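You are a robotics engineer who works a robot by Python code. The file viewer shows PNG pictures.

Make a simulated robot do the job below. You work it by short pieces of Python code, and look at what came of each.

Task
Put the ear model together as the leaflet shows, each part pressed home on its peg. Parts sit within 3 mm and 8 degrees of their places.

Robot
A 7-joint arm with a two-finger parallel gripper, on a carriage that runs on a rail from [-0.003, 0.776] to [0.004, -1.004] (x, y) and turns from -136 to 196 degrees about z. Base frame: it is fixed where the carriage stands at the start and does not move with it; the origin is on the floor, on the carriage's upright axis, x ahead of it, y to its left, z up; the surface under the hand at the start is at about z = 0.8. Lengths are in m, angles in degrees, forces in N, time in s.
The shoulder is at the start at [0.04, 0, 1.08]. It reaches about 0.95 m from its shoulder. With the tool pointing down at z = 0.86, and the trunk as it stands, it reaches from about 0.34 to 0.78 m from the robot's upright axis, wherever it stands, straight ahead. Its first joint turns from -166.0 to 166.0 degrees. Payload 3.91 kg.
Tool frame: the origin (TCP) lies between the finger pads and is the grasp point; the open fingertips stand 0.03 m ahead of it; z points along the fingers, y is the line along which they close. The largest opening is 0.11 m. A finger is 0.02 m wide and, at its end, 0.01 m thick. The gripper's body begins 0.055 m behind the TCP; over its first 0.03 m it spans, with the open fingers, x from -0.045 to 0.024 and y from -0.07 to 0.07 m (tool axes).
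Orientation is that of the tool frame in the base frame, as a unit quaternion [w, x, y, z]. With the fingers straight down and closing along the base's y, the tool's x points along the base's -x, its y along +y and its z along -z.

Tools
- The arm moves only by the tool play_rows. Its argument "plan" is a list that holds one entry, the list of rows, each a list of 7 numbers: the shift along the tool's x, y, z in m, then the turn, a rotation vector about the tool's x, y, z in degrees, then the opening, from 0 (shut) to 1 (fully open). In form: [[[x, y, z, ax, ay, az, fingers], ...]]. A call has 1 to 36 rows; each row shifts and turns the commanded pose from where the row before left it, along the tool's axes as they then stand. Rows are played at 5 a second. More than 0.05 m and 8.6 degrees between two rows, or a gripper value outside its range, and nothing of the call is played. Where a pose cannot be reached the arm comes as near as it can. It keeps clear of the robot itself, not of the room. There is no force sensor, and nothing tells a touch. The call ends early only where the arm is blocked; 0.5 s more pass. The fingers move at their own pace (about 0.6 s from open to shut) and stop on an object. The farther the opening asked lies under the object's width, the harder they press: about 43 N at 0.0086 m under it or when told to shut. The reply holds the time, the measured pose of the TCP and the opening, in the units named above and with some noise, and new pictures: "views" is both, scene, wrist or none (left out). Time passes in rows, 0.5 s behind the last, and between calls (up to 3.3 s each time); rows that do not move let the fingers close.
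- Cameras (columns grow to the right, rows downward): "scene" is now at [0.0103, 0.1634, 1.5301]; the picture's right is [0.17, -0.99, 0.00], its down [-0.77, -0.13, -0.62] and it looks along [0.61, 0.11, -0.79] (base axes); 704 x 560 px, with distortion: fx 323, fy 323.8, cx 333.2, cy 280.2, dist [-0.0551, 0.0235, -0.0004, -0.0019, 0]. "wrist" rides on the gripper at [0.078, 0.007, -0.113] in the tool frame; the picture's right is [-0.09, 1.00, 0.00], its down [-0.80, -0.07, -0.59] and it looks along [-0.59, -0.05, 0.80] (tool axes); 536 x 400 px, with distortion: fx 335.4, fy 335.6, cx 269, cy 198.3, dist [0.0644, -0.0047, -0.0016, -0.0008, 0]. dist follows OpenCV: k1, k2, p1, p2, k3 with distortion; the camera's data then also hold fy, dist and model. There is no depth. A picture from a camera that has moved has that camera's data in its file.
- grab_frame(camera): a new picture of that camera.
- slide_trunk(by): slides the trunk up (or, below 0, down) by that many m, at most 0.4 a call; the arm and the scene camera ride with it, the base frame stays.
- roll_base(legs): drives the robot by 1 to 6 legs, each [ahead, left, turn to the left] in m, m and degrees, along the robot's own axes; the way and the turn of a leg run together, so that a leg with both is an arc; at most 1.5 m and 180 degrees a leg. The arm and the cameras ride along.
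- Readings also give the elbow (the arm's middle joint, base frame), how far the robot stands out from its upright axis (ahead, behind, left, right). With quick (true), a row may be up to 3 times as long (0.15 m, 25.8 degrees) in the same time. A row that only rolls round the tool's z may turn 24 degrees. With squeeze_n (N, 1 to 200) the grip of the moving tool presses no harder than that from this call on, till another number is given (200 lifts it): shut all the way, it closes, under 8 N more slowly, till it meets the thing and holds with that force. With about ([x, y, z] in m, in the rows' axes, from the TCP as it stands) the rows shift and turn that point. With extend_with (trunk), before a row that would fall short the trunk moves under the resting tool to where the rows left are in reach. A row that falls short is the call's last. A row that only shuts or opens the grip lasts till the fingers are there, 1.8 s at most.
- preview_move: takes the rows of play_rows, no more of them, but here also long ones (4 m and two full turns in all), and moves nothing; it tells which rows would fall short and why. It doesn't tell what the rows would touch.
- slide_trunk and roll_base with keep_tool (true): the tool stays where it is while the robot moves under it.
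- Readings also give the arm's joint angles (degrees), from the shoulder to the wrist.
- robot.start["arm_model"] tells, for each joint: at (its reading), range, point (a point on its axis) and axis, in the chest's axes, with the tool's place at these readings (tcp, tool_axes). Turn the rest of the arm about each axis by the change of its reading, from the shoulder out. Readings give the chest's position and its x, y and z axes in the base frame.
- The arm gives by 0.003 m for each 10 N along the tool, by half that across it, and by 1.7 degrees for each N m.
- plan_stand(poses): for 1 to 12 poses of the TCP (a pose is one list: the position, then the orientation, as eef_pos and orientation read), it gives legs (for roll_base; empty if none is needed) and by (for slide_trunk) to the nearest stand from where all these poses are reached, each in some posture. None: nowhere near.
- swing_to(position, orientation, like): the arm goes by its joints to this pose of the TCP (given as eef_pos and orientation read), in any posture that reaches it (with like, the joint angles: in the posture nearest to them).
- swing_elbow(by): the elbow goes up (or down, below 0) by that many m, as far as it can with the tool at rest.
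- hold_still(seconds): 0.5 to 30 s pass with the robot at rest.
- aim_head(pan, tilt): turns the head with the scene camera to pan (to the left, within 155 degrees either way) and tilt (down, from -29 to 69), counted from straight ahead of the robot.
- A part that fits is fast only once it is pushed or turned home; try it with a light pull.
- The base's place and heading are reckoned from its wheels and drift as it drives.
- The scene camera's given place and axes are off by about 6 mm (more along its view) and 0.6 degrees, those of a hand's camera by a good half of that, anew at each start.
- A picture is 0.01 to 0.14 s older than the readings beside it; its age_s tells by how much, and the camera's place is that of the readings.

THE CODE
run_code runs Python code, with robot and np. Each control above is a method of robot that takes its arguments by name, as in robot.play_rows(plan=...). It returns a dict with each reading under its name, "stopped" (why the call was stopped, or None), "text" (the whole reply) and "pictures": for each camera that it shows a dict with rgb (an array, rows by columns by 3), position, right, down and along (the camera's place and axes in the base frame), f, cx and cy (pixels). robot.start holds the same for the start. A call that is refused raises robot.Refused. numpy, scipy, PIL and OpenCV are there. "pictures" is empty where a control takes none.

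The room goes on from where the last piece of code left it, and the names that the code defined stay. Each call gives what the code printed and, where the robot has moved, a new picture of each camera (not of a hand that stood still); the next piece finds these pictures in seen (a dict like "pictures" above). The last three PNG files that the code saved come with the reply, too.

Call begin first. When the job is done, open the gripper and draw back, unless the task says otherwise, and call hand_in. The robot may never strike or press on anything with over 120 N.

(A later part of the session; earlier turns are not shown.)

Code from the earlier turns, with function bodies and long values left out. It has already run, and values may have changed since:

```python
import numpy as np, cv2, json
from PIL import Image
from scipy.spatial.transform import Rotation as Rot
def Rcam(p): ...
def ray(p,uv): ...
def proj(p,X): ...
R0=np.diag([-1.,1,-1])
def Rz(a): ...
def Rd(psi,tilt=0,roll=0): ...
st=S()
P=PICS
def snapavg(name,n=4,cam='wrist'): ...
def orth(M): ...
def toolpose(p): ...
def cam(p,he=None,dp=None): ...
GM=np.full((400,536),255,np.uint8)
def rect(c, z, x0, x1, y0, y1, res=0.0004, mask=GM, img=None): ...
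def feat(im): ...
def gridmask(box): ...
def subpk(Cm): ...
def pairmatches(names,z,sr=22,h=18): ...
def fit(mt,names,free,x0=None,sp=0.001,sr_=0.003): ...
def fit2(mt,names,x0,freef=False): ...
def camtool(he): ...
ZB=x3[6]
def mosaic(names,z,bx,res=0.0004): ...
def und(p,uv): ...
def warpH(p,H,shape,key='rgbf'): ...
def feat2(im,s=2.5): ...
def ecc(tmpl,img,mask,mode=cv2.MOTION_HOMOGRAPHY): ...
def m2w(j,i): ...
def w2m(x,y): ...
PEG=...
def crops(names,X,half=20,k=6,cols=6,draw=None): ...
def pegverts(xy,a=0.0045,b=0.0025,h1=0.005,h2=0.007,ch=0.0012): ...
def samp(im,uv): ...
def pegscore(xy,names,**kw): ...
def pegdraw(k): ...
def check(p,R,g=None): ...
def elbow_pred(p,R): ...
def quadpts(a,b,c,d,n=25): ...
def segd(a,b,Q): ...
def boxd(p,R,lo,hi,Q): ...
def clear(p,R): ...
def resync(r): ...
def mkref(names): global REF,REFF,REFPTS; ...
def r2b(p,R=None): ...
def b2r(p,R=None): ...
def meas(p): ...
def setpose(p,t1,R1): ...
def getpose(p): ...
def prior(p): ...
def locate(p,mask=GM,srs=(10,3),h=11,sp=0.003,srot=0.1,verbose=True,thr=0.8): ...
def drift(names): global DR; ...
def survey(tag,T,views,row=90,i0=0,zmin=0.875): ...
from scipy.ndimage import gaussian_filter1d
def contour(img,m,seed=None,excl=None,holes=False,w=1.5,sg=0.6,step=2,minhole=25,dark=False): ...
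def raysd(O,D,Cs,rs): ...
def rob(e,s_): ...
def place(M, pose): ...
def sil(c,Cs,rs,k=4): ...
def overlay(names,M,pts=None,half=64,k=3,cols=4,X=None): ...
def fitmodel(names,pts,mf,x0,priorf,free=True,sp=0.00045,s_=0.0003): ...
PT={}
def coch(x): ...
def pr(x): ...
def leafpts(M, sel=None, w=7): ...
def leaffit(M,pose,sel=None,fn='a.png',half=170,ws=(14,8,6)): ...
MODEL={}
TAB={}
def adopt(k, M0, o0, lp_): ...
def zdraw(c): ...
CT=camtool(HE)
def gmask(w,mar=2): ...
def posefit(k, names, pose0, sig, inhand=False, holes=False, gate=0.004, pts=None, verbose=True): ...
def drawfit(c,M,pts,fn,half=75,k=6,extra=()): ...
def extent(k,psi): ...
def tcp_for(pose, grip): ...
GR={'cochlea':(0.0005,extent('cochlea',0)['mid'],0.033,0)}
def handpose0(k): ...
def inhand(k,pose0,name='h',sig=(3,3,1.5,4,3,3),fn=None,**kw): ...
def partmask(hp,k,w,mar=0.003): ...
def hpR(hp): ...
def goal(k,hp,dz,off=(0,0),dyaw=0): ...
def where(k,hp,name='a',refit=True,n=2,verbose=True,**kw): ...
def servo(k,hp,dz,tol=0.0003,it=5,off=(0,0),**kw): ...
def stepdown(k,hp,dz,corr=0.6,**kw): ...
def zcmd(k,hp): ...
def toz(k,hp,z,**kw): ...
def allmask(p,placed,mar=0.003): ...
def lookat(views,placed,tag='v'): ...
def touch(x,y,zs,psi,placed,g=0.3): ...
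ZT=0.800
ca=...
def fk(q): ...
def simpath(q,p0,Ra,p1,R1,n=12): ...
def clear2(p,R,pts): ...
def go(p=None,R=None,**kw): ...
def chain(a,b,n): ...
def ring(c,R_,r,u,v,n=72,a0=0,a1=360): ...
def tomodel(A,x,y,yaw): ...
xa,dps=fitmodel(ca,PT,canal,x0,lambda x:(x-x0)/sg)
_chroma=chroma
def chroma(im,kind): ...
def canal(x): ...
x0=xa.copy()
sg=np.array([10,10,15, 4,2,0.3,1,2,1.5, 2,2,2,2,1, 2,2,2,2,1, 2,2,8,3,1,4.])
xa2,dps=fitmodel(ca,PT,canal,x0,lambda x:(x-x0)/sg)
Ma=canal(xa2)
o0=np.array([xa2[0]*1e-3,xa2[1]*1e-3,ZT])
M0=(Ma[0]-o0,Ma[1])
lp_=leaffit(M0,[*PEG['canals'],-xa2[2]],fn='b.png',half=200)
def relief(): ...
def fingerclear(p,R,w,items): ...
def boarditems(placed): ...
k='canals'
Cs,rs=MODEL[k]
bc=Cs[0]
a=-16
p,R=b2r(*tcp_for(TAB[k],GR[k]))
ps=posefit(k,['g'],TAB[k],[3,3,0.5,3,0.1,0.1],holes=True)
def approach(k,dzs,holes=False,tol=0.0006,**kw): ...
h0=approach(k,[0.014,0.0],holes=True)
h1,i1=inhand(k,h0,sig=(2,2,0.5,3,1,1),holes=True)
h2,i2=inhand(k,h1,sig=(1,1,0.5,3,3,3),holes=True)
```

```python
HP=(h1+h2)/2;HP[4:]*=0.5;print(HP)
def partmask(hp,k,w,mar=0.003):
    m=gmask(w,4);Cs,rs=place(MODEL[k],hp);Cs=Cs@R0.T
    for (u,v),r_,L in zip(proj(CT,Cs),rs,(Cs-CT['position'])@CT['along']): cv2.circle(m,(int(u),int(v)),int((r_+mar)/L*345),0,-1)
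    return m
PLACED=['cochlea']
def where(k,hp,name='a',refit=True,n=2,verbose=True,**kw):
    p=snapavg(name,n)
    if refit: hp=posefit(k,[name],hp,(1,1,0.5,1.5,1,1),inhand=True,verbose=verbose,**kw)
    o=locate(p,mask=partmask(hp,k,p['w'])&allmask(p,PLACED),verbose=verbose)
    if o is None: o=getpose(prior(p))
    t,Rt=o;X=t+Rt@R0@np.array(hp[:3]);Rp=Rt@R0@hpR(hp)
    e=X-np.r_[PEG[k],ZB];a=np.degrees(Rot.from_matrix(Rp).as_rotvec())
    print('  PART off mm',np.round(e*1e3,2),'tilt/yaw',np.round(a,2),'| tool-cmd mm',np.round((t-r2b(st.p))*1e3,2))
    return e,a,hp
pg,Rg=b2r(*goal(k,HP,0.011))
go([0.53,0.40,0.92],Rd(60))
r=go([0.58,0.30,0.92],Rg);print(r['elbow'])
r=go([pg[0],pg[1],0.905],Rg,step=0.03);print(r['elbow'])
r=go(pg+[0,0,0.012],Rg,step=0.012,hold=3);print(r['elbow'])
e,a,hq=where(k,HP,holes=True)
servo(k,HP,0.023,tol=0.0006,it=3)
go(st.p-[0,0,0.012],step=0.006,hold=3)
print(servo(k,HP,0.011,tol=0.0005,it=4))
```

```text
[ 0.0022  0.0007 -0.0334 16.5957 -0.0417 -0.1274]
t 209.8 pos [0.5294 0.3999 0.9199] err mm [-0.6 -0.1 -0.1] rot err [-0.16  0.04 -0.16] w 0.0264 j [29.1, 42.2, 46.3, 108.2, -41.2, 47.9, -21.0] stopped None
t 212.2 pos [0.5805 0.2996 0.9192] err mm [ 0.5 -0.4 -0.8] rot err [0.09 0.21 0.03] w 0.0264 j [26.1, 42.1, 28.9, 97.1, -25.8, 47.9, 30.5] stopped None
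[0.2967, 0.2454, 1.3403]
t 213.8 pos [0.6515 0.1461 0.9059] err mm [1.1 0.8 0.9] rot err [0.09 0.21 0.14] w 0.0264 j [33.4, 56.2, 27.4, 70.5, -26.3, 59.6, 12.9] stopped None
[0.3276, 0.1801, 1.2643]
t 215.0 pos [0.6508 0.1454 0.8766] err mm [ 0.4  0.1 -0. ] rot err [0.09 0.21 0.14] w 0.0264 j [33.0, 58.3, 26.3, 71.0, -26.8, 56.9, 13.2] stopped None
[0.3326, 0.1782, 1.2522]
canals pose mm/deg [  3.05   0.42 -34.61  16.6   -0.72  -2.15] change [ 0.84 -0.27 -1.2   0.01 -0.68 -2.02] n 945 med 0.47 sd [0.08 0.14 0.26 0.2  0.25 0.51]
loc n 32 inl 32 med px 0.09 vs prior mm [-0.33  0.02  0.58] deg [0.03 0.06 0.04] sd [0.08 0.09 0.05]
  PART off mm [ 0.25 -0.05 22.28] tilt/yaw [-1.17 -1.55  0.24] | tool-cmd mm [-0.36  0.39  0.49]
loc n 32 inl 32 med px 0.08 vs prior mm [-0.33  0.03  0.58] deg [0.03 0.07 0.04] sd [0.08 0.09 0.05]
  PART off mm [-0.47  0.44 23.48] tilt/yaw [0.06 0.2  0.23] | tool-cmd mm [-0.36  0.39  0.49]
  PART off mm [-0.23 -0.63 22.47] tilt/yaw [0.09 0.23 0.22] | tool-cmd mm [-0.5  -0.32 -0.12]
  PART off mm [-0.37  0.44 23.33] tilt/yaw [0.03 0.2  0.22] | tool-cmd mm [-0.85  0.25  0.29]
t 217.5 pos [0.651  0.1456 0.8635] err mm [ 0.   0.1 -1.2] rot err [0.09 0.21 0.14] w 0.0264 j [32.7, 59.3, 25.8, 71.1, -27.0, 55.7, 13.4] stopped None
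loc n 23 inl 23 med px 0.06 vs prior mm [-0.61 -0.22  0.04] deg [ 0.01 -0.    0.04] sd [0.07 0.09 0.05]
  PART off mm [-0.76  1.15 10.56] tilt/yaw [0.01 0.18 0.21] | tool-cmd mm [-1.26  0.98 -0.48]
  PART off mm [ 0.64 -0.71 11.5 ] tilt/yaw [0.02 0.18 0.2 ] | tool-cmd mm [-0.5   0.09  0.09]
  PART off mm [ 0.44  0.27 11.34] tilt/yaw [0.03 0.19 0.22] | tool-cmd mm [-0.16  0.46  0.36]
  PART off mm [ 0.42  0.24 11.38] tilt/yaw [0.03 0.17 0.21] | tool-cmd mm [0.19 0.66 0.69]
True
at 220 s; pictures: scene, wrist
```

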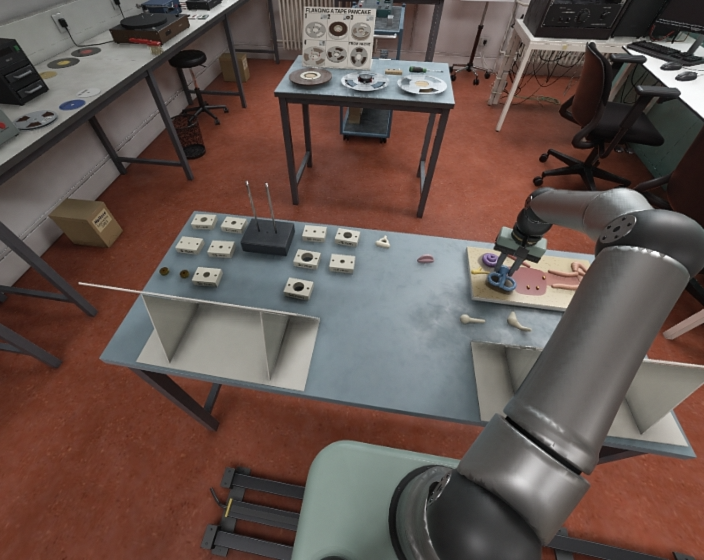

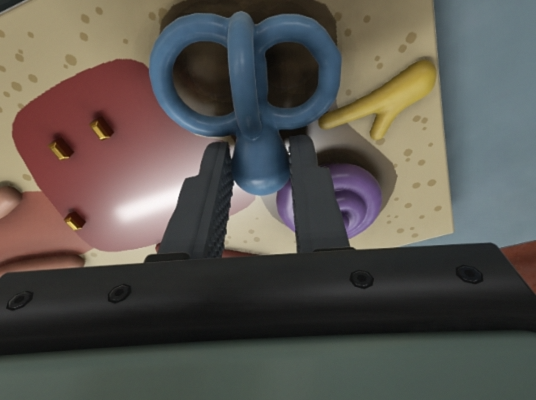

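```python
def edgepts(c,M,mask,w=2.5,others=()):
    Cs,rs=M;X=sil(c,Cs,rs)
    kk=np.argmin(np.abs(np.linalg.norm(X[:,None]-Cs[None],axis=2)-rs[None]),axis=1)
    uv=proj(c,X);nn=proj(c,X+(X-Cs[kk])*0.02)-uv;nn/=np.linalg.norm(nn,axis=1,keepdims=True)
    _,ix=np.unique(np.round(uv/1.3).astype(int),axis=0,return_index=True);uv,nn,X=uv[ix],nn[ix],X[ix]
    ok=(uv[:,0]>4)&(uv[:,1]>4)&(uv[:,0]<531)&(uv[:,1]<395);uv,nn,X=uv[ok],nn[ok],X[ok]
    ok=mask[np.round(uv[:,1]).astype(int),np.round(uv[:,0]).astype(int)]>0;uv,nn,X=uv[ok],nn[ok],X[ok]
    # drop points whose outer side is the part itself, or that another part hides
    D=ray(c,uv+nn*2.0);O=np.tile(c['position'],(len(D),1));ce=Cs.mean(0);ok=raysd(O-ce,D,Cs-ce,rs)>0.0003
    for Co,ro in others: ok&=raysd(O-ce,ray(c,uv),Co-ce,ro)>0.0008
    uv,nn=uv[ok],nn[ok]
    sm=cv2.GaussianBlur(c['rgbf'].astype(np.float32),(0,0),0.6);o=np.arange(-w,w+.01,0.1);Q=uv[:,None]+nn[:,None]*o[None,:,None]
    g=np.linalg.norm(samp(sm,(Q+nn[:,None]*0.6).reshape(-1,2))-samp(sm,(Q-nn[:,None]*0.6).reshape(-1,2)),axis=1).reshape(len(uv),-1)
    g=gaussian_filter1d(g,3,axis=1,mode='nearest');j=g.argmax(1);ok=(j>0)&(j<len(o)-1)&(g.max(1)>10)
    return (uv+nn*o[j][:,None])[ok]
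def handcam(p):
    c=dict(p);c['position']=R0@CT['position'];c['right'],c['down'],c['along']=(R0@Rcam(CT)).T;return c
_posefit=posefit
def posefit(k,names,pose0,sig,inhand=False,holes=False,verbose=True,ws=(5,2.5),others=(),**kw):
    pose0=np.r_[pose0,0,0][:6].astype(float);cur=pose0
    for i,w in enumerate(ws):
        pts={n:edgepts(handcam(P[n]) if inhand else cam(P[n]),place(MODEL[k],cur),gmask(P[n]['w']),w,others) for n in names}
        cur=_posefit(k,names,pose0,sig,inhand=inhand,pts=pts,verbose=verbose and i==len(ws)-1)
    return cur
hq=posefit(k,['h'],HP,(1,1,0.5,1.5,1,1),inhand=True)
e,a,hq=where(k,HP)
drawfit(st.fitcams[0],place(MODEL[k],hq),PT['a'],'a.png',half=110,k=4)
```

```text
canals pose mm/deg [  2.17   0.6  -33.3   16.47  -0.15  -0.44] change [-0.04 -0.09  0.12 -0.12 -0.11 -0.31] n 438 med 0.22 sd [0.12 0.17 0.31 0.23 0.29 0.61]
canals pose mm/deg [  2.04   0.75 -33.13  16.95   0.14  -0.73] change [-0.16  0.06  0.28  0.35  0.19 -0.61] n 480 med 0.15 sd [0.11 0.16 0.28 0.2  0.28 0.58]
loc n 26 inl 26 med px 0.10 vs prior mm [ 0.48  0.43 -0.14] deg [ 0.06 -0.01 -0.03] sd [0.07 0.08 0.05]
  PART off mm [ 0.29  0.35 11.66] tilt/yaw [ 0.04 -0.45  0.57] | tool-cmd mm [0.2  0.66 0.68]
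at 220 s; pictures: a.png
```

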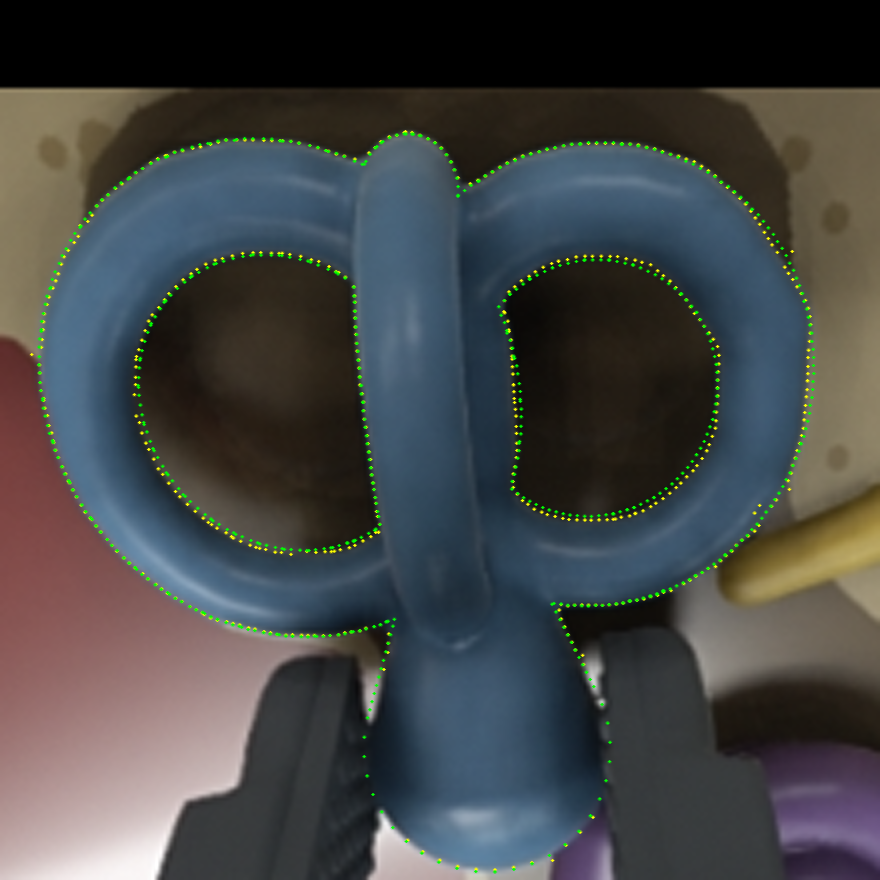

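```python
for i in range(5): stepdown(k,HP,0.002,corr=0.6 if i<3 else 0)
e,a,hq=where(k,HP)
```

```text
PART off mm [ 0.29  0.34 11.66] tilt/yaw [ 0.04 -0.45  0.55] | tool-cmd mm [0.2  0.66 0.69]
   hand pose change [-0.16  0.05  0.28  0.34  0.19 -0.6 ]
   cmd part z mm 8.7 elbow z 1.2426
  PART off mm [-0.6   0.11  9.26] tilt/yaw [-0.13 -0.61  0.61] | tool-cmd mm [-0.57  0.68  0.28]
   hand pose change [-0.12  0.08  0.28  0.42  0.15 -0.76]
   cmd part z mm 6.7 elbow z 1.243
  PART off mm [-0.49  0.01  7.2 ] tilt/yaw [ 0.01 -0.58  0.66] | tool-cmd mm [-0.81  0.56  0.24]
   hand pose change [-0.12  0.09  0.27  0.45  0.17 -0.75]
   cmd part z mm 4.7 elbow z 1.245
  PART off mm [0.19 0.23 5.22] tilt/yaw [-0.06 -0.42  0.68] | tool-cmd mm [-0.35  0.8   0.29]
   hand pose change [-0.13  0.07  0.24  0.5   0.08 -0.71]
   cmd part z mm 2.7 elbow z 1.2374
  PART off mm [0.17 0.25 3.8 ] tilt/yaw [-0.14 -0.5   0.7 ] | tool-cmd mm [-0.43  0.87  0.88]
   hand pose change [-0.13  0.05  0.23  0.5   0.05 -0.7 ]
   cmd part z mm 0.7 elbow z 1.2394
canals pose mm/deg [  2.07   0.76 -33.2   17.09   0.07  -0.72] change [-0.13  0.07  0.22  0.49  0.11 -0.59] n 464 med 0.18 sd [0.11 0.16 0.29 0.2  0.29 0.6 ]
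loc n 22 inl 19 med px 0.11 vs prior mm [0.6  0.49 1.07] deg [ 0.06 -0.02  0.02] sd [0.07 0.08 0.06]
  PART off mm [-0.32  0.23  1.57] tilt/yaw [ 0.06 -0.48  0.69] | tool-cmd mm [-0.95  0.76  0.66]
at 224 s; pictures: scene, wrist
```

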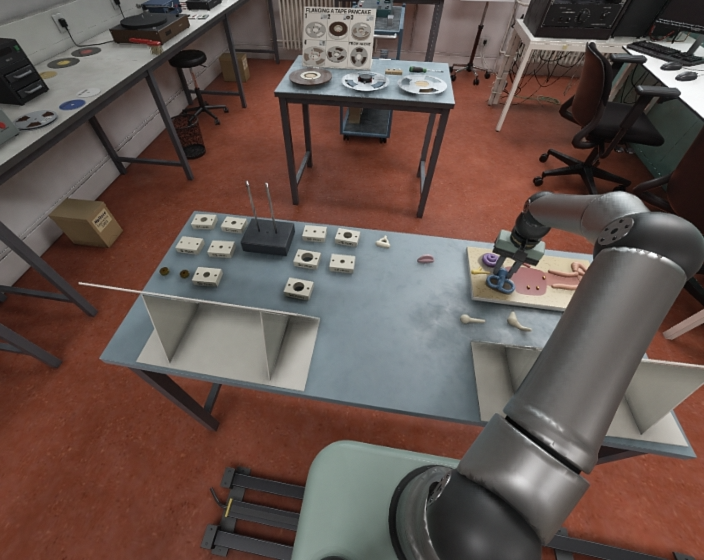

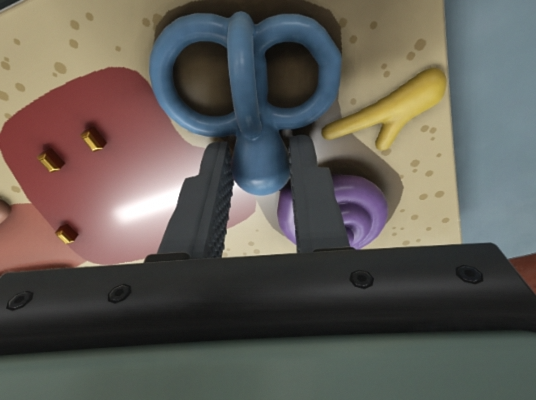

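```python
def toz(k,hp,z,**kw):
    go(st.p+[0,0,z-zcmd(k,hp)],step=0.002,hold=3,quiet=True);print('cmd z %5.1f'%(z*1e3),end='');o=where(k,hp,verbose=False,**kw)
    ch=(o[2]-hp)*[1e3,1e3,1e3,1,1,1]
    if np.abs(ch[:3]).max()>0.7 or np.abs(ch[3:]).max()>1.5: print('      in-hand change',np.round(ch,2))
    return o
for z in (0.0,-0.001,-0.002,-0.003,-0.005,-0.008,-0.002,0.0,0.001,0.0015,0.002): toz(k,HP,z)
```

```text
cmd z   0.0  PART off mm [-0.12  0.2   0.65] tilt/yaw [ 0.04 -0.51  0.7 ] | tool-cmd mm [-0.73  0.74  0.5 ]
cmd z  -1.0  PART off mm [-0.06  0.45  0.67] tilt/yaw [-0.29 -0.4   0.69] | tool-cmd mm [-0.65  1.18  1.5 ]
cmd z  -2.0  PART off mm [-0.05  0.43  0.64] tilt/yaw [-0.36 -0.42  0.69] | tool-cmd mm [-0.63  1.18  2.49]
cmd z  -3.0  PART off mm [-0.07  0.46  0.66] tilt/yaw [-0.3  -0.31  0.69] | tool-cmd mm [-0.59  1.18  3.49]
cmd z  -5.0  PART off mm [-0.07  0.43  0.68] tilt/yaw [-0.37 -0.41  0.71] | tool-cmd mm [-0.68  1.17  5.49]
cmd z  -8.0  PART off mm [-0.05  0.44  0.67] tilt/yaw [-0.4  -0.45  0.72] | tool-cmd mm [-0.7   1.18  8.48]
cmd z  -2.0  PART off mm [-0.04  0.46  0.68] tilt/yaw [-0.33 -0.4   0.7 ] | tool-cmd mm [-0.65  1.17  2.47]
cmd z   0.0  PART off mm [-0.06  0.48  0.71] tilt/yaw [-0.26 -0.32  0.68] | tool-cmd mm [-0.64  1.17  0.48]
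cmd z   1.0  PART off mm [-0.05  0.46  0.64] tilt/yaw [-0.31 -0.36  0.72] | tool-cmd mm [-0.6   1.15 -0.53]
cmd z   1.5  PART off mm [-0.07  0.48  0.67] tilt/yaw [-0.27 -0.31  0.72] | tool-cmd mm [-0.62  1.15 -1.03]
cmd z   2.0  PART off mm [-0.05  0.47  0.64] tilt/yaw [-0.31 -0.32  0.74] | tool-cmd mm [-0.6   1.15 -1.54]
at 235 s; pictures: scene, wrist
```

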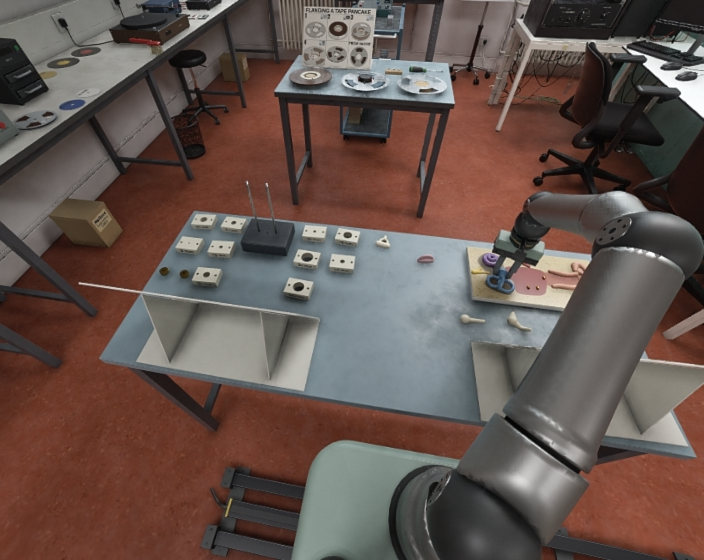

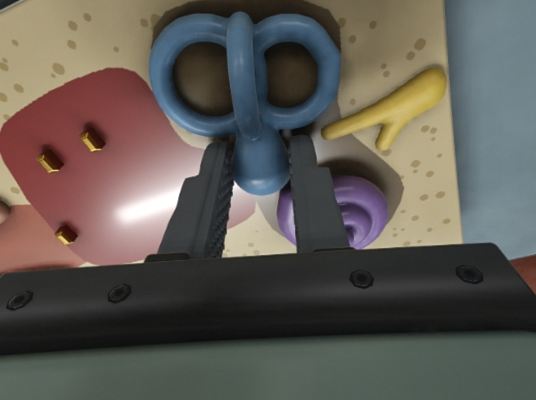

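```python
for z in (0.0025,0.003,0.0035,0.004,0.0045,0.005,0.0045,0.004,0.0035,0.003,0.0025,0.003,0.0035,0.004,0.0045,0.003,0.002,0.0015,0.001,0.0005,0.0,-0.0005,-0.001): toz(k,HP,z,refit=False)
```

```text
cmd z   2.5  PART off mm [0.06 0.38 0.45] tilt/yaw [-0.06  0.26 -0.04] | tool-cmd mm [-0.6   1.14 -2.04]
cmd z   3.0  PART off mm [0.31 0.09 3.18] tilt/yaw [0.17 0.18 0.06] | tool-cmd mm [-0.4   0.71  0.19]
cmd z   3.5  PART off mm [0.29 0.09 3.21] tilt/yaw [0.17 0.19 0.06] | tool-cmd mm [-0.42  0.71 -0.29]
cmd z   4.0  PART off mm [0.28 0.1  3.66] tilt/yaw [0.18 0.19 0.05] | tool-cmd mm [-0.42  0.72 -0.33]
cmd z   4.5  PART off mm [0.28 0.11 3.79] tilt/yaw [0.15 0.19 0.04] | tool-cmd mm [-0.42  0.74 -0.7 ]
cmd z   5.0  PART off mm [0.27 0.13 4.51] tilt/yaw [0.12 0.17 0.03] | tool-cmd mm [-0.44  0.78 -0.48]
cmd z   4.5  PART off mm [0.27 0.13 4.58] tilt/yaw [0.12 0.17 0.02] | tool-cmd mm [-0.44  0.78  0.09]
cmd z   4.0  PART off mm [-0.21  0.08  3.87] tilt/yaw [0.19 0.06 0.07] | tool-cmd mm [-0.99  0.69 -0.13]
cmd z   3.5  PART off mm [-0.21  0.09  3.84] tilt/yaw [0.18 0.05 0.07] | tool-cmd mm [-0.99  0.71  0.34]
cmd z   3.0  PART off mm [0.04 0.11 3.31] tilt/yaw [0.14 0.14 0.05] | tool-cmd mm [-0.69  0.75  0.32]
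cmd z   2.5  PART off mm [0.27 0.12 2.8 ] tilt/yaw [0.14 0.13 0.06] | tool-cmd mm [-0.47  0.76  0.31]
cmd z   3.0  PART off mm [0.28 0.11 2.78] tilt/yaw [0.15 0.17 0.06] | tool-cmd mm [-0.43  0.75 -0.21]
cmd z   3.5  PART off mm [0.27 0.13 3.31] tilt/yaw [0.15 0.19 0.05] | tool-cmd mm [-0.42  0.76 -0.19]
cmd z   4.0  PART off mm [0.26 0.15 4.14] tilt/yaw [0.12 0.19 0.02] | tool-cmd mm [-0.44  0.8   0.14]
cmd z   4.5  PART off mm [0.26 0.15 4.58] tilt/yaw [0.11 0.18 0.01] | tool-cmd mm [-0.45  0.8   0.09]
cmd z   3.0  PART off mm [0.25 0.18 3.64] tilt/yaw [0.02 0.2  0.07] | tool-cmd mm [-0.45  0.88  0.65]
cmd z   2.0  PART off mm [0.26 0.2  2.48] tilt/yaw [-0.03  0.18  0.07] | tool-cmd mm [-0.45  0.93  0.49]
cmd z   1.5  PART off mm [0.26 0.21 2.47] tilt/yaw [-0.03  0.19  0.07] | tool-cmd mm [-0.44  0.95  0.97]
cmd z   1.0  PART off mm [0.26 0.12 1.49] tilt/yaw [0.15 0.2  0.08] | tool-cmd mm [-0.43  0.75  0.49]
cmd z   0.5  PART off mm [0.27 0.12 0.75] tilt/yaw [0.18 0.19 0.09] | tool-cmd mm [-0.43  0.74  0.25]
cmd z   0.0  PART off mm [0.3  0.18 0.23] tilt/yaw [-0.06  0.2   0.04] | tool-cmd mm [-0.39  0.94  0.23]
cmd z  -0.5  PART off mm [0.3  0.19 0.23] tilt/yaw [-0.06  0.17  0.06] | tool-cmd mm [-0.42  0.94  0.74]
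cmd z  -1.0  PART off mm [0.33 0.19 0.25] tilt/yaw [0.01 0.29 0.05] | tool-cmd mm [-0.31  0.9   1.27]
at 255 s; pictures: scene, wrist
```

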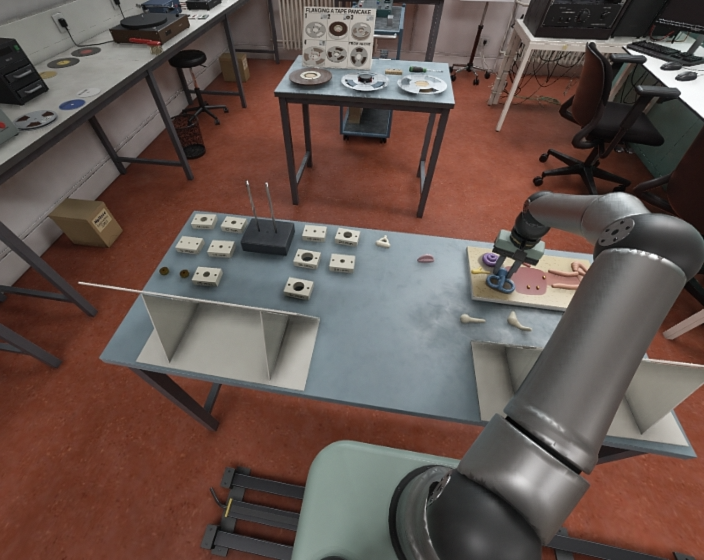

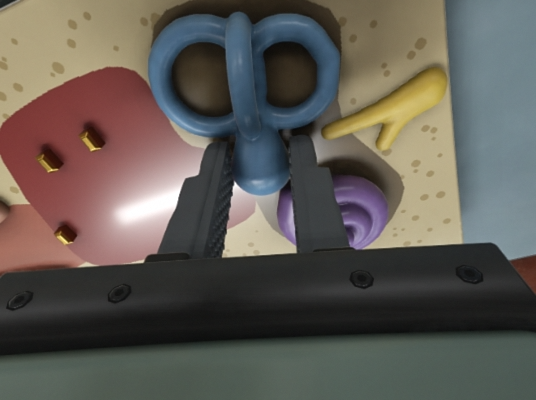

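```python
def pulltest(k,hp,z0):
    toz(k,hp,z0,refit=False);e,a,_=toz(k,hp,z0+0.0015,refit=False);ok=e[2]-z0<0.00035;print('   HOLDS' if ok else '   LOOSE');return ok
for push in (None,-0.003,-0.005):
    if push is not None: toz(k,HP,push,refit=False)
    if pulltest(k,HP,0.00025): break
e,a,_=toz(k,HP,-0.008,refit=False)
pulltest(k,HP,e[2]);toz(k,HP,-0.003,refit=False);toz(k,HP,0.0)
```

```text
cmd z   0.2  PART off mm [0.29 0.21 0.26] tilt/yaw [-0.1   0.16  0.06] | tool-cmd mm [-0.43  0.99  0.02]
cmd z   1.8  PART off mm [0.32 0.18 1.76] tilt/yaw [-0.04  0.26  0.06] | tool-cmd mm [-0.34  0.93  0.01]
   LOOSE
cmd z  -3.0  PART off mm [0.35 0.17 0.21] tilt/yaw [-0.03  0.17  0.06] | tool-cmd mm [-0.36  0.9   3.22]
cmd z   0.2  PART off mm [0.32 0.15 0.25] tilt/yaw [0.11 0.21 0.09] | tool-cmd mm [-0.36  0.8   0.01]
cmd z   1.8  PART off mm [0.33 0.19 0.84] tilt/yaw [0.09 0.37 0.05] | tool-cmd mm [-0.27  0.86 -0.89]
   LOOSE
cmd z  -5.0  PART off mm [0.34 0.15 0.22] tilt/yaw [-0.02  0.11  0.04] | tool-cmd mm [-0.4   0.88  5.22]
cmd z   0.2  PART off mm [0.32 0.18 0.3 ] tilt/yaw [0.06 0.2  0.05] | tool-cmd mm [-0.37  0.87  0.06]
cmd z   1.8  PART off mm [0.29 0.2  1.31] tilt/yaw [0.01 0.16 0.07] | tool-cmd mm [-0.43  0.91 -0.44]
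   LOOSE
cmd z  -8.0  PART off mm [0.35 0.17 0.2 ] tilt/yaw [-0.04  0.08  0.02] | tool-cmd mm [-0.41  0.92  8.21]
cmd z   0.2  PART off mm [0.32 0.17 0.26] tilt/yaw [0.08 0.19 0.08] | tool-cmd mm [-0.38  0.84  0.06]
cmd z   1.7  PART off mm [0.29 0.17 1.01] tilt/yaw [0.14 0.23 0.09] | tool-cmd mm [-0.39  0.8  -0.69]
   LOOSE
cmd z  -3.0  PART off mm [0.32 0.16 0.2 ] tilt/yaw [0.02 0.11 0.07] | tool-cmd mm [-0.43  0.86  3.21]
cmd z   0.0  PART off mm [0.14 0.29 0.46] tilt/yaw [-0.06 -0.19  1.68] | tool-cmd mm [-0.44  0.82  0.25]
      in-hand change [-0.17  0.08  0.21  1.6  -0.05 -0.38]
at 271 s; pictures: scene, wrist
```

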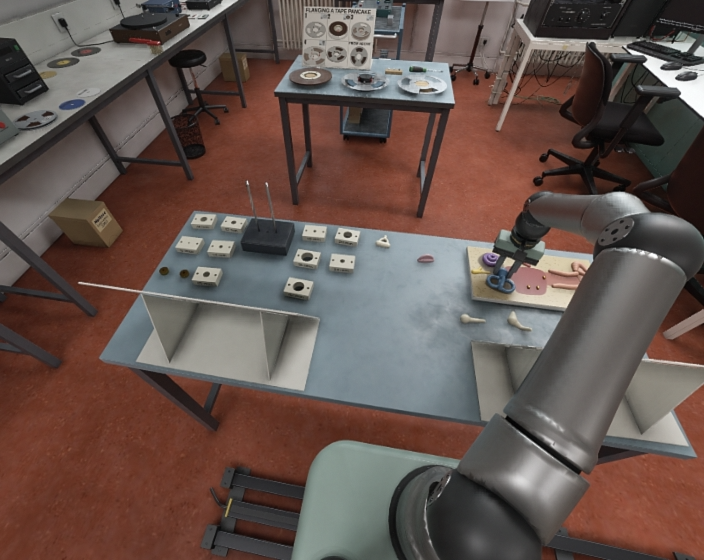

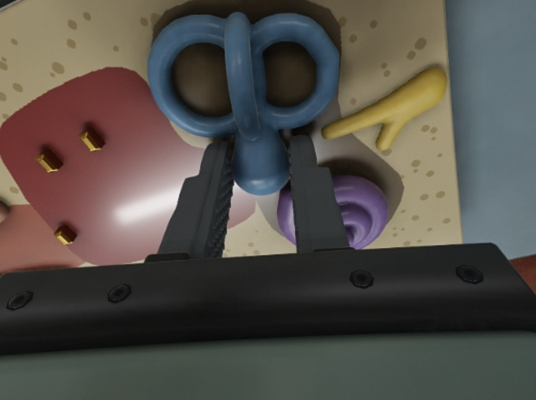

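```python
go(st.p+[0,0,0.008],step=0.002,hold=1,quiet=True)
go(st.p+[0,0,0.014],step=0.005,hold=4,quiet=True)
e,a,hq=where(k,HP)
HP2=hq.copy();HP2[:3]=HP[:3]+(hq[:3]-HP[:3]-np.array([-0.13,0.07,0.23])*1e-3);HP2[3]=hq[3]-0.7;HP2[4:]=HP[4:];print(HP,HP2)
HP=HP2
servo(k,HP,0.020,tol=0.0006,it=3)
go(st.p-[0,0,0.009],step=0.005,hold=3)
print(servo(k,HP,0.011,tol=0.0005,it=4))
for i in range(5): stepdown(k,HP,0.002,corr=0.6 if i<3 else 0)
for z in (0.0,-0.001,-0.003): e,a,_=toz(k,HP,z)
e,a,_=toz(k,HP,-0.005,refit=False)
pulltest(k,HP,e[2])
```

```text
canals pose mm/deg [  2.07   0.7  -33.1   18.15   0.02  -0.78] change [-0.14  0.01  0.31  1.56  0.06 -0.65] n 485 med 0.16 sd [0.11 0.16 0.29 0.2  0.27 0.58]
loc n 32 inl 32 med px 0.10 vs prior mm [ 0.28 -0.42  0.67] deg [0.06 0.07 0.06] sd [0.08 0.09 0.05]
  PART off mm [ 0.8  -1.13 22.55] tilt/yaw [-0.19 -0.5   1.63] | tool-cmd mm [ 0.19 -0.43  0.25]
[ 0.0022  0.0007 -0.0334 16.5957 -0.0417 -0.1274] [ 0.0022  0.0006 -0.0333 17.4546 -0.0417 -0.1274]
loc n 32 inl 32 med px 0.09 vs prior mm [ 0.28 -0.42  0.67] deg [0.05 0.07 0.06] sd [0.08 0.09 0.05]
  PART off mm [ 0.9  -1.24 22.32] tilt/yaw [-0.05  0.14  0.93] | tool-cmd mm [ 0.2  -0.43  0.25]
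  PART off mm [ 0.68 -0.37 20.04] tilt/yaw [-0.01  0.17 -0.07] | tool-cmd mm [ 0.84 -0.61 -0.06]
  PART off mm [-0.51  0.46 20.01] tilt/yaw [-0.1   0.15 -0.09] | tool-cmd mm [ 0.22 -0.04 -0.05]
t 276.8 pos [0.65   0.1451 0.8639] err mm [-0.2 -0.5 -0.7] rot err [-0.21  0.27  0.01] w 0.0264 j [32.6, 59.2, 25.7, 71.0, -26.8, 55.8, 14.4] stopped None
loc n 25 inl 25 med px 0.08 vs prior mm [-0.09  0.39  0.09] deg [ 0.03  0.01 -0.02] sd [0.07 0.09 0.05]
  PART off mm [-0.51  0.38 11.09] tilt/yaw [-0.08  0.13 -0.07] | tool-cmd mm [-0.23  0.26  0.04]
  PART off mm [-0.5   0.35 11.22] tilt/yaw [-0.08  0.13 -0.07] | tool-cmd mm [-0.65  0.55  0.24]
  PART off mm [-0.32 -0.75 11.05] tilt/yaw [-0.07  0.11 -0.07] | tool-cmd mm [-0.9  -0.25  0.26]
  PART off mm [ 0.55  0.42 10.89] tilt/yaw [-0.08  0.14 -0.08] | tool-cmd mm [-0.28  0.29  0.14]
False
  PART off mm [ 0.37  0.6  11.19] tilt/yaw [-0.18 -0.48  0.82] | tool-cmd mm [0.13 0.65 0.09]
   hand pose change [-0.17  0.14  0.26  0.91  0.1  -0.61]
   cmd part z mm 8.9 elbow z 1.2437
  PART off mm [ 0.11 -0.7   8.85] tilt/yaw [-0.17 -0.51  0.9 ] | tool-cmd mm [ 0.08 -0.33 -0.23]
   hand pose change [-0.16  0.15  0.24  0.96  0.08 -0.66]
   cmd part z mm 6.9 elbow z 1.2439
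  PART off mm [ 0.16 -0.5   7.06] tilt/yaw [-0.18 -0.51  0.9 ] | tool-cmd mm [ 0.2  -0.55 -0.06]
   hand pose change [-0.16  0.15  0.27  0.97  0.08 -0.66]
   cmd part z mm 4.9 elbow z 1.2446
  PART off mm [-0.36  0.73  5.48] tilt/yaw [-0.37 -0.79  0.94] | tool-cmd mm [-0.39  0.45  0.41]
   hand pose change [-0.13  0.13  0.22  1.02 -0.02 -0.73]
   cmd part z mm 2.9 elbow z 1.2403
  PART off mm [-0.29  0.7   2.76] tilt/yaw [-0.25 -0.49  0.94] | tool-cmd mm [-0.17  0.38 -0.28]
   hand pose change [-0.14  0.12  0.2   1.02 -0.02 -0.67]
   cmd part z mm 0.9 elbow z 1.2404
cmd z   0.0  PART off mm [-0.05  0.45  0.69] tilt/yaw [-0.38 -0.53  0.96] | tool-cmd mm [0.03 0.21 0.54]
cmd z  -1.0  PART off mm [-0.04  0.47  0.7 ] tilt/yaw [-0.34 -0.52  0.96] | tool-cmd mm [-0.    0.19  1.52]
cmd z  -3.0  PART off mm [-0.04  0.46  0.7 ] tilt/yaw [-0.35 -0.54  0.97] | tool-cmd mm [-0.03  0.19  3.51]
cmd z  -5.0  PART off mm [0.07 0.33 0.48] tilt/yaw [-0.04 -0.18 -0.16] | tool-cmd mm [-0.1   0.17  5.47]
cmd z   0.5  PART off mm [0.06 0.34 0.52] tilt/yaw [-0.02  0.12 -0.2 ] | tool-cmd mm [0.07 0.18 0.05]
cmd z   2.0  PART off mm [0.04 0.33 0.51] tilt/yaw [-0.    0.06 -0.21] | tool-cmd mm [ 0.02  0.15 -1.46]
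   HOLDS
at 290 s; pictures: scene, wrist
```

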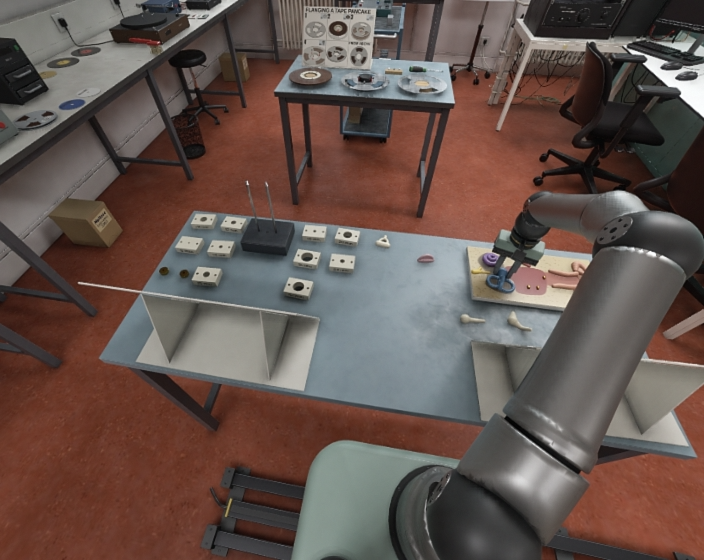

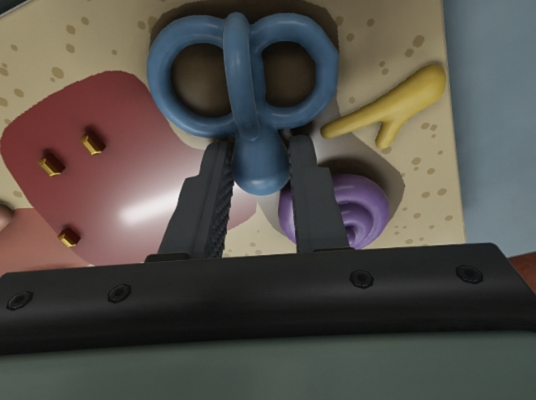

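```python
for z in (0.003,0.0035): e,a,_=toz(k,HP,z,refit=False)
assert e[2]>0.002
go(st.p+[0,0,0.008],step=0.002,hold=1,quiet=True)
go(st.p+[0,0,0.045],step=0.012,hold=3,quiet=True)
e,a,hq=where(k,HP)
park=np.array([0.615,0.33,ZT])
Rg=(R0@hpR(HP)).T;pp=park-Rg@R0@HP[:3];pp,Rg=b2r(pp,Rg)
go(np.r_[pp[:2],st.p[2]],Rg,step=0.03)
go(pp+[0,0,0.008],step=0.012,hold=2)
go(pp+[0,0,-0.0008],step=0.002,hold=3)
go(g=0.036/0.11,hold=3)
go(st.p+[0,0,0.05],step=0.01,hold=3)
prior(snapavg('g',3));ps=posefit(k,['g'],np.r_[park,0],[3,3,0.5,3,0.1,0.1]);TAB[k]=np.r_[ps[:2],ZT,ps[3]]
```

```text
cmd z   3.0  PART off mm [-0.23  0.43  2.27] tilt/yaw [-0.02 -0.01 -0.06] | tool-cmd mm [-0.3   0.25 -0.73]
cmd z   3.5  PART off mm [-0.18  0.31  3.11] tilt/yaw [-0.01  0.15 -0.07] | tool-cmd mm [-0.15  0.14 -0.37]
canals pose mm/deg [  2.07   0.62 -33.08  18.57  -0.29  -0.8 ] change [-0.12 -0.01  0.25  1.12 -0.24 -0.67] n 466 med 0.18 sd [0.11 0.17 0.29 0.22 0.29 0.59]
loc n 45 inl 43 med px 0.09 vs prior mm [ 0.4  -0.04 -0.23] deg [ 0.06  0.05 -0.04] sd [0.12 0.1  0.06]
  PART off mm [-1.12  0.62 55.51] tilt/yaw [-0.49 -0.44  1.06] | tool-cmd mm [-0.99  0.43 -1.23]
t 296.2 pos [0.6121 0.329  0.9084] err mm [-0.6 -1.7 -1.7] rot err [-0.16  0.13 -0.06] w 0.0264 j [20.5, 46.2, 27.3, 90.6, -25.7, 49.8, 33.8] stopped None
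t 297.8 pos [0.613  0.3312 0.8403] err mm [ 0.3  0.5 -1.2] rot err [-0.16  0.13 -0.06] w 0.0264 j [18.8, 52.8, 25.0, 90.2, -29.1, 43.9, 36.0] stopped None
t 299.5 pos [0.6129 0.3306 0.8327] err mm [ 0.2 -0.1  0. ] rot err [-0.04  0.12 -0.06] w 0.0264 j [18.7, 53.5, 24.6, 90.1, -29.3, 43.1, 36.1] stopped None
t 300.7 pos [0.613  0.3292 0.8305] err mm [ 0.3 -1.5 -2.2] rot err [-0.04  0.12 -0.06] w 0.0364 j [18.6, 53.7, 24.5, 90.1, -29.3, 42.9, 36.2] stopped None
t 302.4 pos [0.6113 0.3305 0.8817] err mm [-1.4 -0.2 -1. ] rot err [-0.04  0.12 -0.06] w 0.0364 j [19.8, 48.6, 26.2, 90.7, -26.8, 47.2, 34.5] stopped None
canals pose mm/deg [613.48 329.87 799.7    1.13   0.01  -0.01] change [-1.52 -0.13 -0.3   1.13  0.01 -0.01] n 263 med 0.41 sd [0.14 0.2  0.43 0.26 0.1  0.1 ]
at 302 s; pictures: scene, wrist
```

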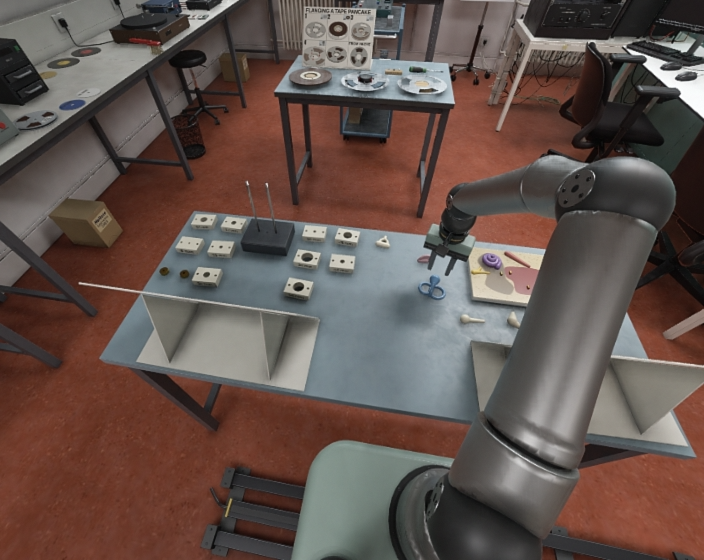

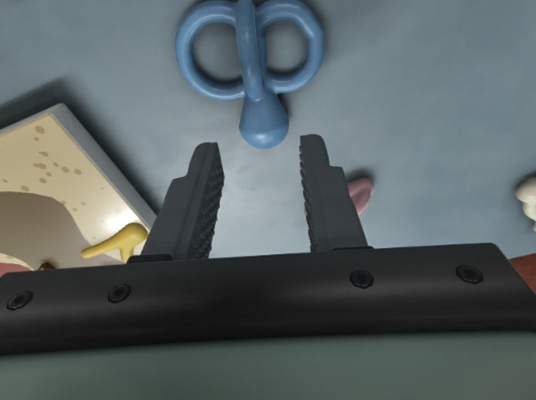

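```python
k='cochlea';PLACED=[]
GR[k]=(0.0005,extent(k,0)['mid'],0.0325,0);TAB[k]=np.r_[PEG[k],ZB,0]
p,R=b2r(*tcp_for(TAB[k],GR[k]))
go(st.p+[0,0,0.03]);go(p+[0,0,0.06],R,g=0.066/0.11,step=0.03,hold=2)
go(p+[0,0,0.03],step=0.01,hold=2)
print(fingerclear(*tcp_for(TAB[k],GR[k]),0.066,boarditems([])))
h0=approach(k,[0.022,0.0])
go(g=0.058/0.11,hold=2)
go(g=0.0,hold=4,squeeze_n=40)
h1,i1=inhand(k,h0,sig=(2,2,0.5,3,1,1),fn='a.png');HP=h1.copy();HP[4:]=0
e,a,_=where(k,HP,refit=False)
pulltest(k,HP,e[2])
```

```text
t 303.1 pos [0.6151 0.3297 0.9109] err mm [ 2.4 -1.  -1.8] rot err [-0.04  0.12 -0.06] w 0.0364 j [20.4, 46.1, 27.1, 89.9, -25.3, 50.4, 33.2] stopped None
t 305.0 pos [0.6942 0.1668 0.9118] err mm [-0.5 -0.9 -0.9] rot err [ 0.11  0.11 -0.02] w 0.0665 j [29.6, 61.8, 30.3, 58.5, -28.9, 66.4, -1.7] stopped None
t 306.1 pos [0.6946 0.1658 0.8818] err mm [-0.1 -1.9 -0.9] rot err [ 0.11  0.11 -0.13] w 0.0665 j [29.1, 64.2, 29.2, 58.7, -29.3, 63.7, -1.4] stopped None
{'relief': np.float64(15.2), 'peg malleus': np.float64(87.7), 'peg incus': np.float64(74.9), 'peg drum': np.float64(89.9), 'peg stapes': np.float64(19.8), 'peg canals': np.float64(28.8), 'peg cochlea': np.float64(27.8)}
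 dz 0.022 err mm [-0.34  1.55 -6.31] yaw 0.15 tip z 0.8508
 dz 0.022 err mm [0.38 0.5  0.03] yaw 0.20 tip z 0.8445
 dz 0.022 err mm [-0.15  0.35 -0.06] yaw 0.02 tip z 0.8446
 dz 0.0 err mm [ -0.16   0.34 -22.06] yaw 0.00 tip z 0.8446
 dz 0.0 err mm [-0.17 -0.9   0.05] yaw 0.12 tip z 0.8220
 dz 0.0 err mm [-0.21 -0.92 -0.18] yaw 0.05 tip z 0.8223
 dz 0.0 err mm [-0.93 -0.69  0.86] yaw -0.33 tip z 0.8215
t 311.0 pos [0.6941 0.1686 0.8516] err mm [-0.1  0.1 -2.7] rot err [ 0.11  0.11 -0.13] w 0.0586 j [29.2, 66.6, 29.7, 58.9, -31.1, 61.6, -0.5] stopped None
t 312.4 pos [0.6942 0.1681 0.8518] err mm [-0.  -0.4 -2.5] rot err [ 0.    0.   -0.13] w 0.0556 j [29.2, 66.6, 29.6, 59.0, -31.1, 61.5, -0.4] stopped None
cochlea pose mm/deg [ -1.45   2.84 -31.9   -0.59  -0.28   0.72] change [-0.02  0.86 -0.26 -0.27 -0.26  0.71] n 76 med 0.14 sd [0.36 0.32 0.46 0.91 0.92 0.71]
loc n 12 inl 11 med px 0.15 vs prior mm [-0.6  -0.98  1.19] deg [ 0.04  0.03 -0.01] sd [0.08 0.07 0.13]
  PART off mm [-2.    0.05  0.86] tilt/yaw [ 0.08  0.04 -0.81] | tool-cmd mm [-0.54 -1.01 -1.3 ]
cmd z   0.9  PART off mm [-2.    0.04  0.84] tilt/yaw [ 0.07  0.02 -0.81] | tool-cmd mm [-0.55 -1.01 -0.02]
cmd z   2.4  PART off mm [-2.01  0.05  0.87] tilt/yaw [ 0.07  0.02 -0.81] | tool-cmd mm [-0.56 -1.   -1.49]
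   HOLDS
at 314 s; pictures: scene, wrist, a.png
```

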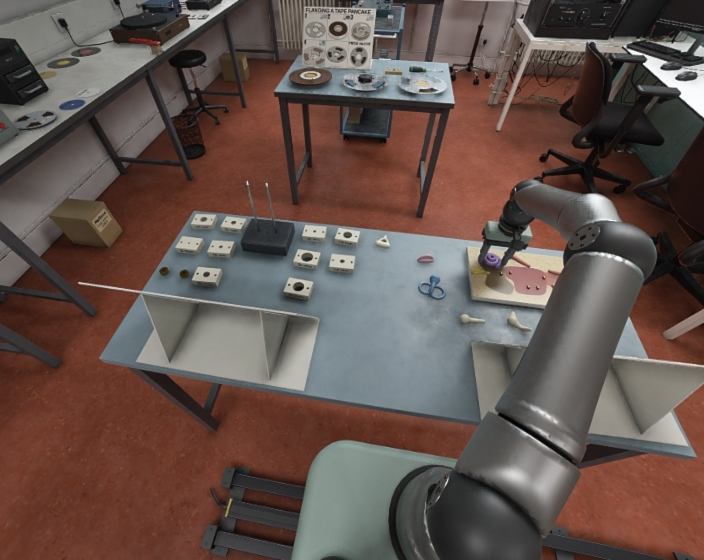

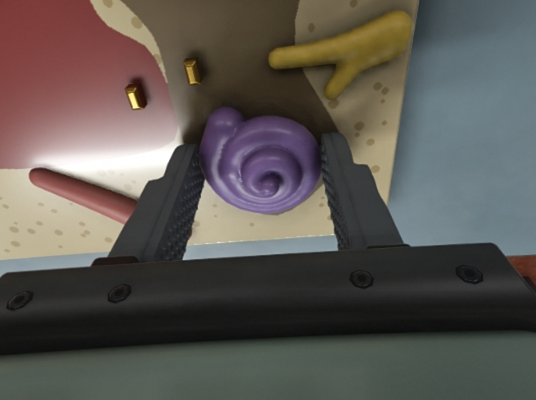

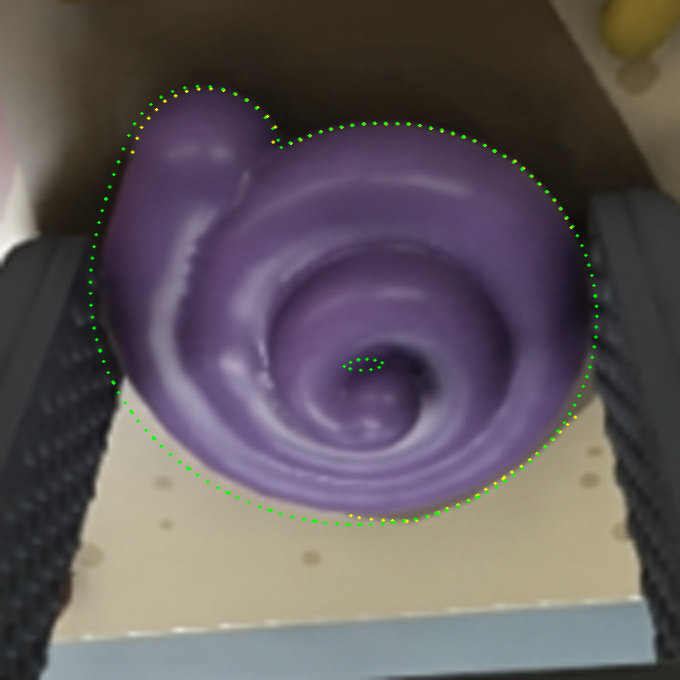

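```python
MODEL['cochlea']=(MODEL['cochlea'][0]-[0,0,0.004],MODEL['cochlea'][1])
h1,i1=inhand(k,handpose0(k),sig=(2,2,1,3,1,1),fn='a.png');HP=h1.copy();HP[4:]=0
e,a,_=where(k,HP,refit=False);z0=zcmd(k,HP)
for d in (0.5,1,1.5,2,2.5,3,3.5): toz(k,HP,z0+d*1e-3,refit=False)
```

```text
cochlea pose mm/deg [  0.53   3.25 -32.07   0.47   0.79   0.12] change [1.03 0.58 0.43 0.47 0.79 0.12] n 112 med 0.11 sd [0.37 0.21 0.6  0.77 0.79 0.7 ]
loc n 12 inl 11 med px 0.13 vs prior mm [-0.64 -0.97  1.17] deg [ 0.03  0.03 -0.01] sd [0.07 0.07 0.12]
  PART off mm [-0.02  0.46  0.69] tilt/yaw [0.07 0.02 0.26] | tool-cmd mm [-0.56 -1.   -1.5 ]
cmd z   2.7  PART off mm [-0.03  0.46  0.7 ] tilt/yaw [0.08 0.03 0.26] | tool-cmd mm [-0.55 -1.   -1.99]
cmd z   3.2  PART off mm [-0.01  0.45  0.68] tilt/yaw [0.07 0.03 0.26] | tool-cmd mm [-0.54 -1.01 -2.51]
cmd z   3.7  PART off mm [-0.03  0.45  0.69] tilt/yaw [0.08 0.04 0.27] | tool-cmd mm [-0.55 -1.01 -3.  ]
cmd z   4.2  PART off mm [-0.04  0.45  0.7 ] tilt/yaw [0.08 0.05 0.27] | tool-cmd mm [-0.55 -1.01 -3.49]
cmd z   4.7  PART off mm [-0.24  0.73  3.39] tilt/yaw [-0.09  0.15  0.19] | tool-cmd mm [-0.71 -0.64 -1.29]
cmd z   5.2  PART off mm [-0.21  0.71  4.14] tilt/yaw [0.01 0.17 0.22] | tool-cmd mm [-0.66 -0.71 -1.05]
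cmd z   5.7  PART off mm [-0.21  0.7   4.2 ] tilt/yaw [0.02 0.16 0.21] | tool-cmd mm [-0.66 -0.73 -1.48]
at 321 s; pictures: scene, wrist, a.png
```

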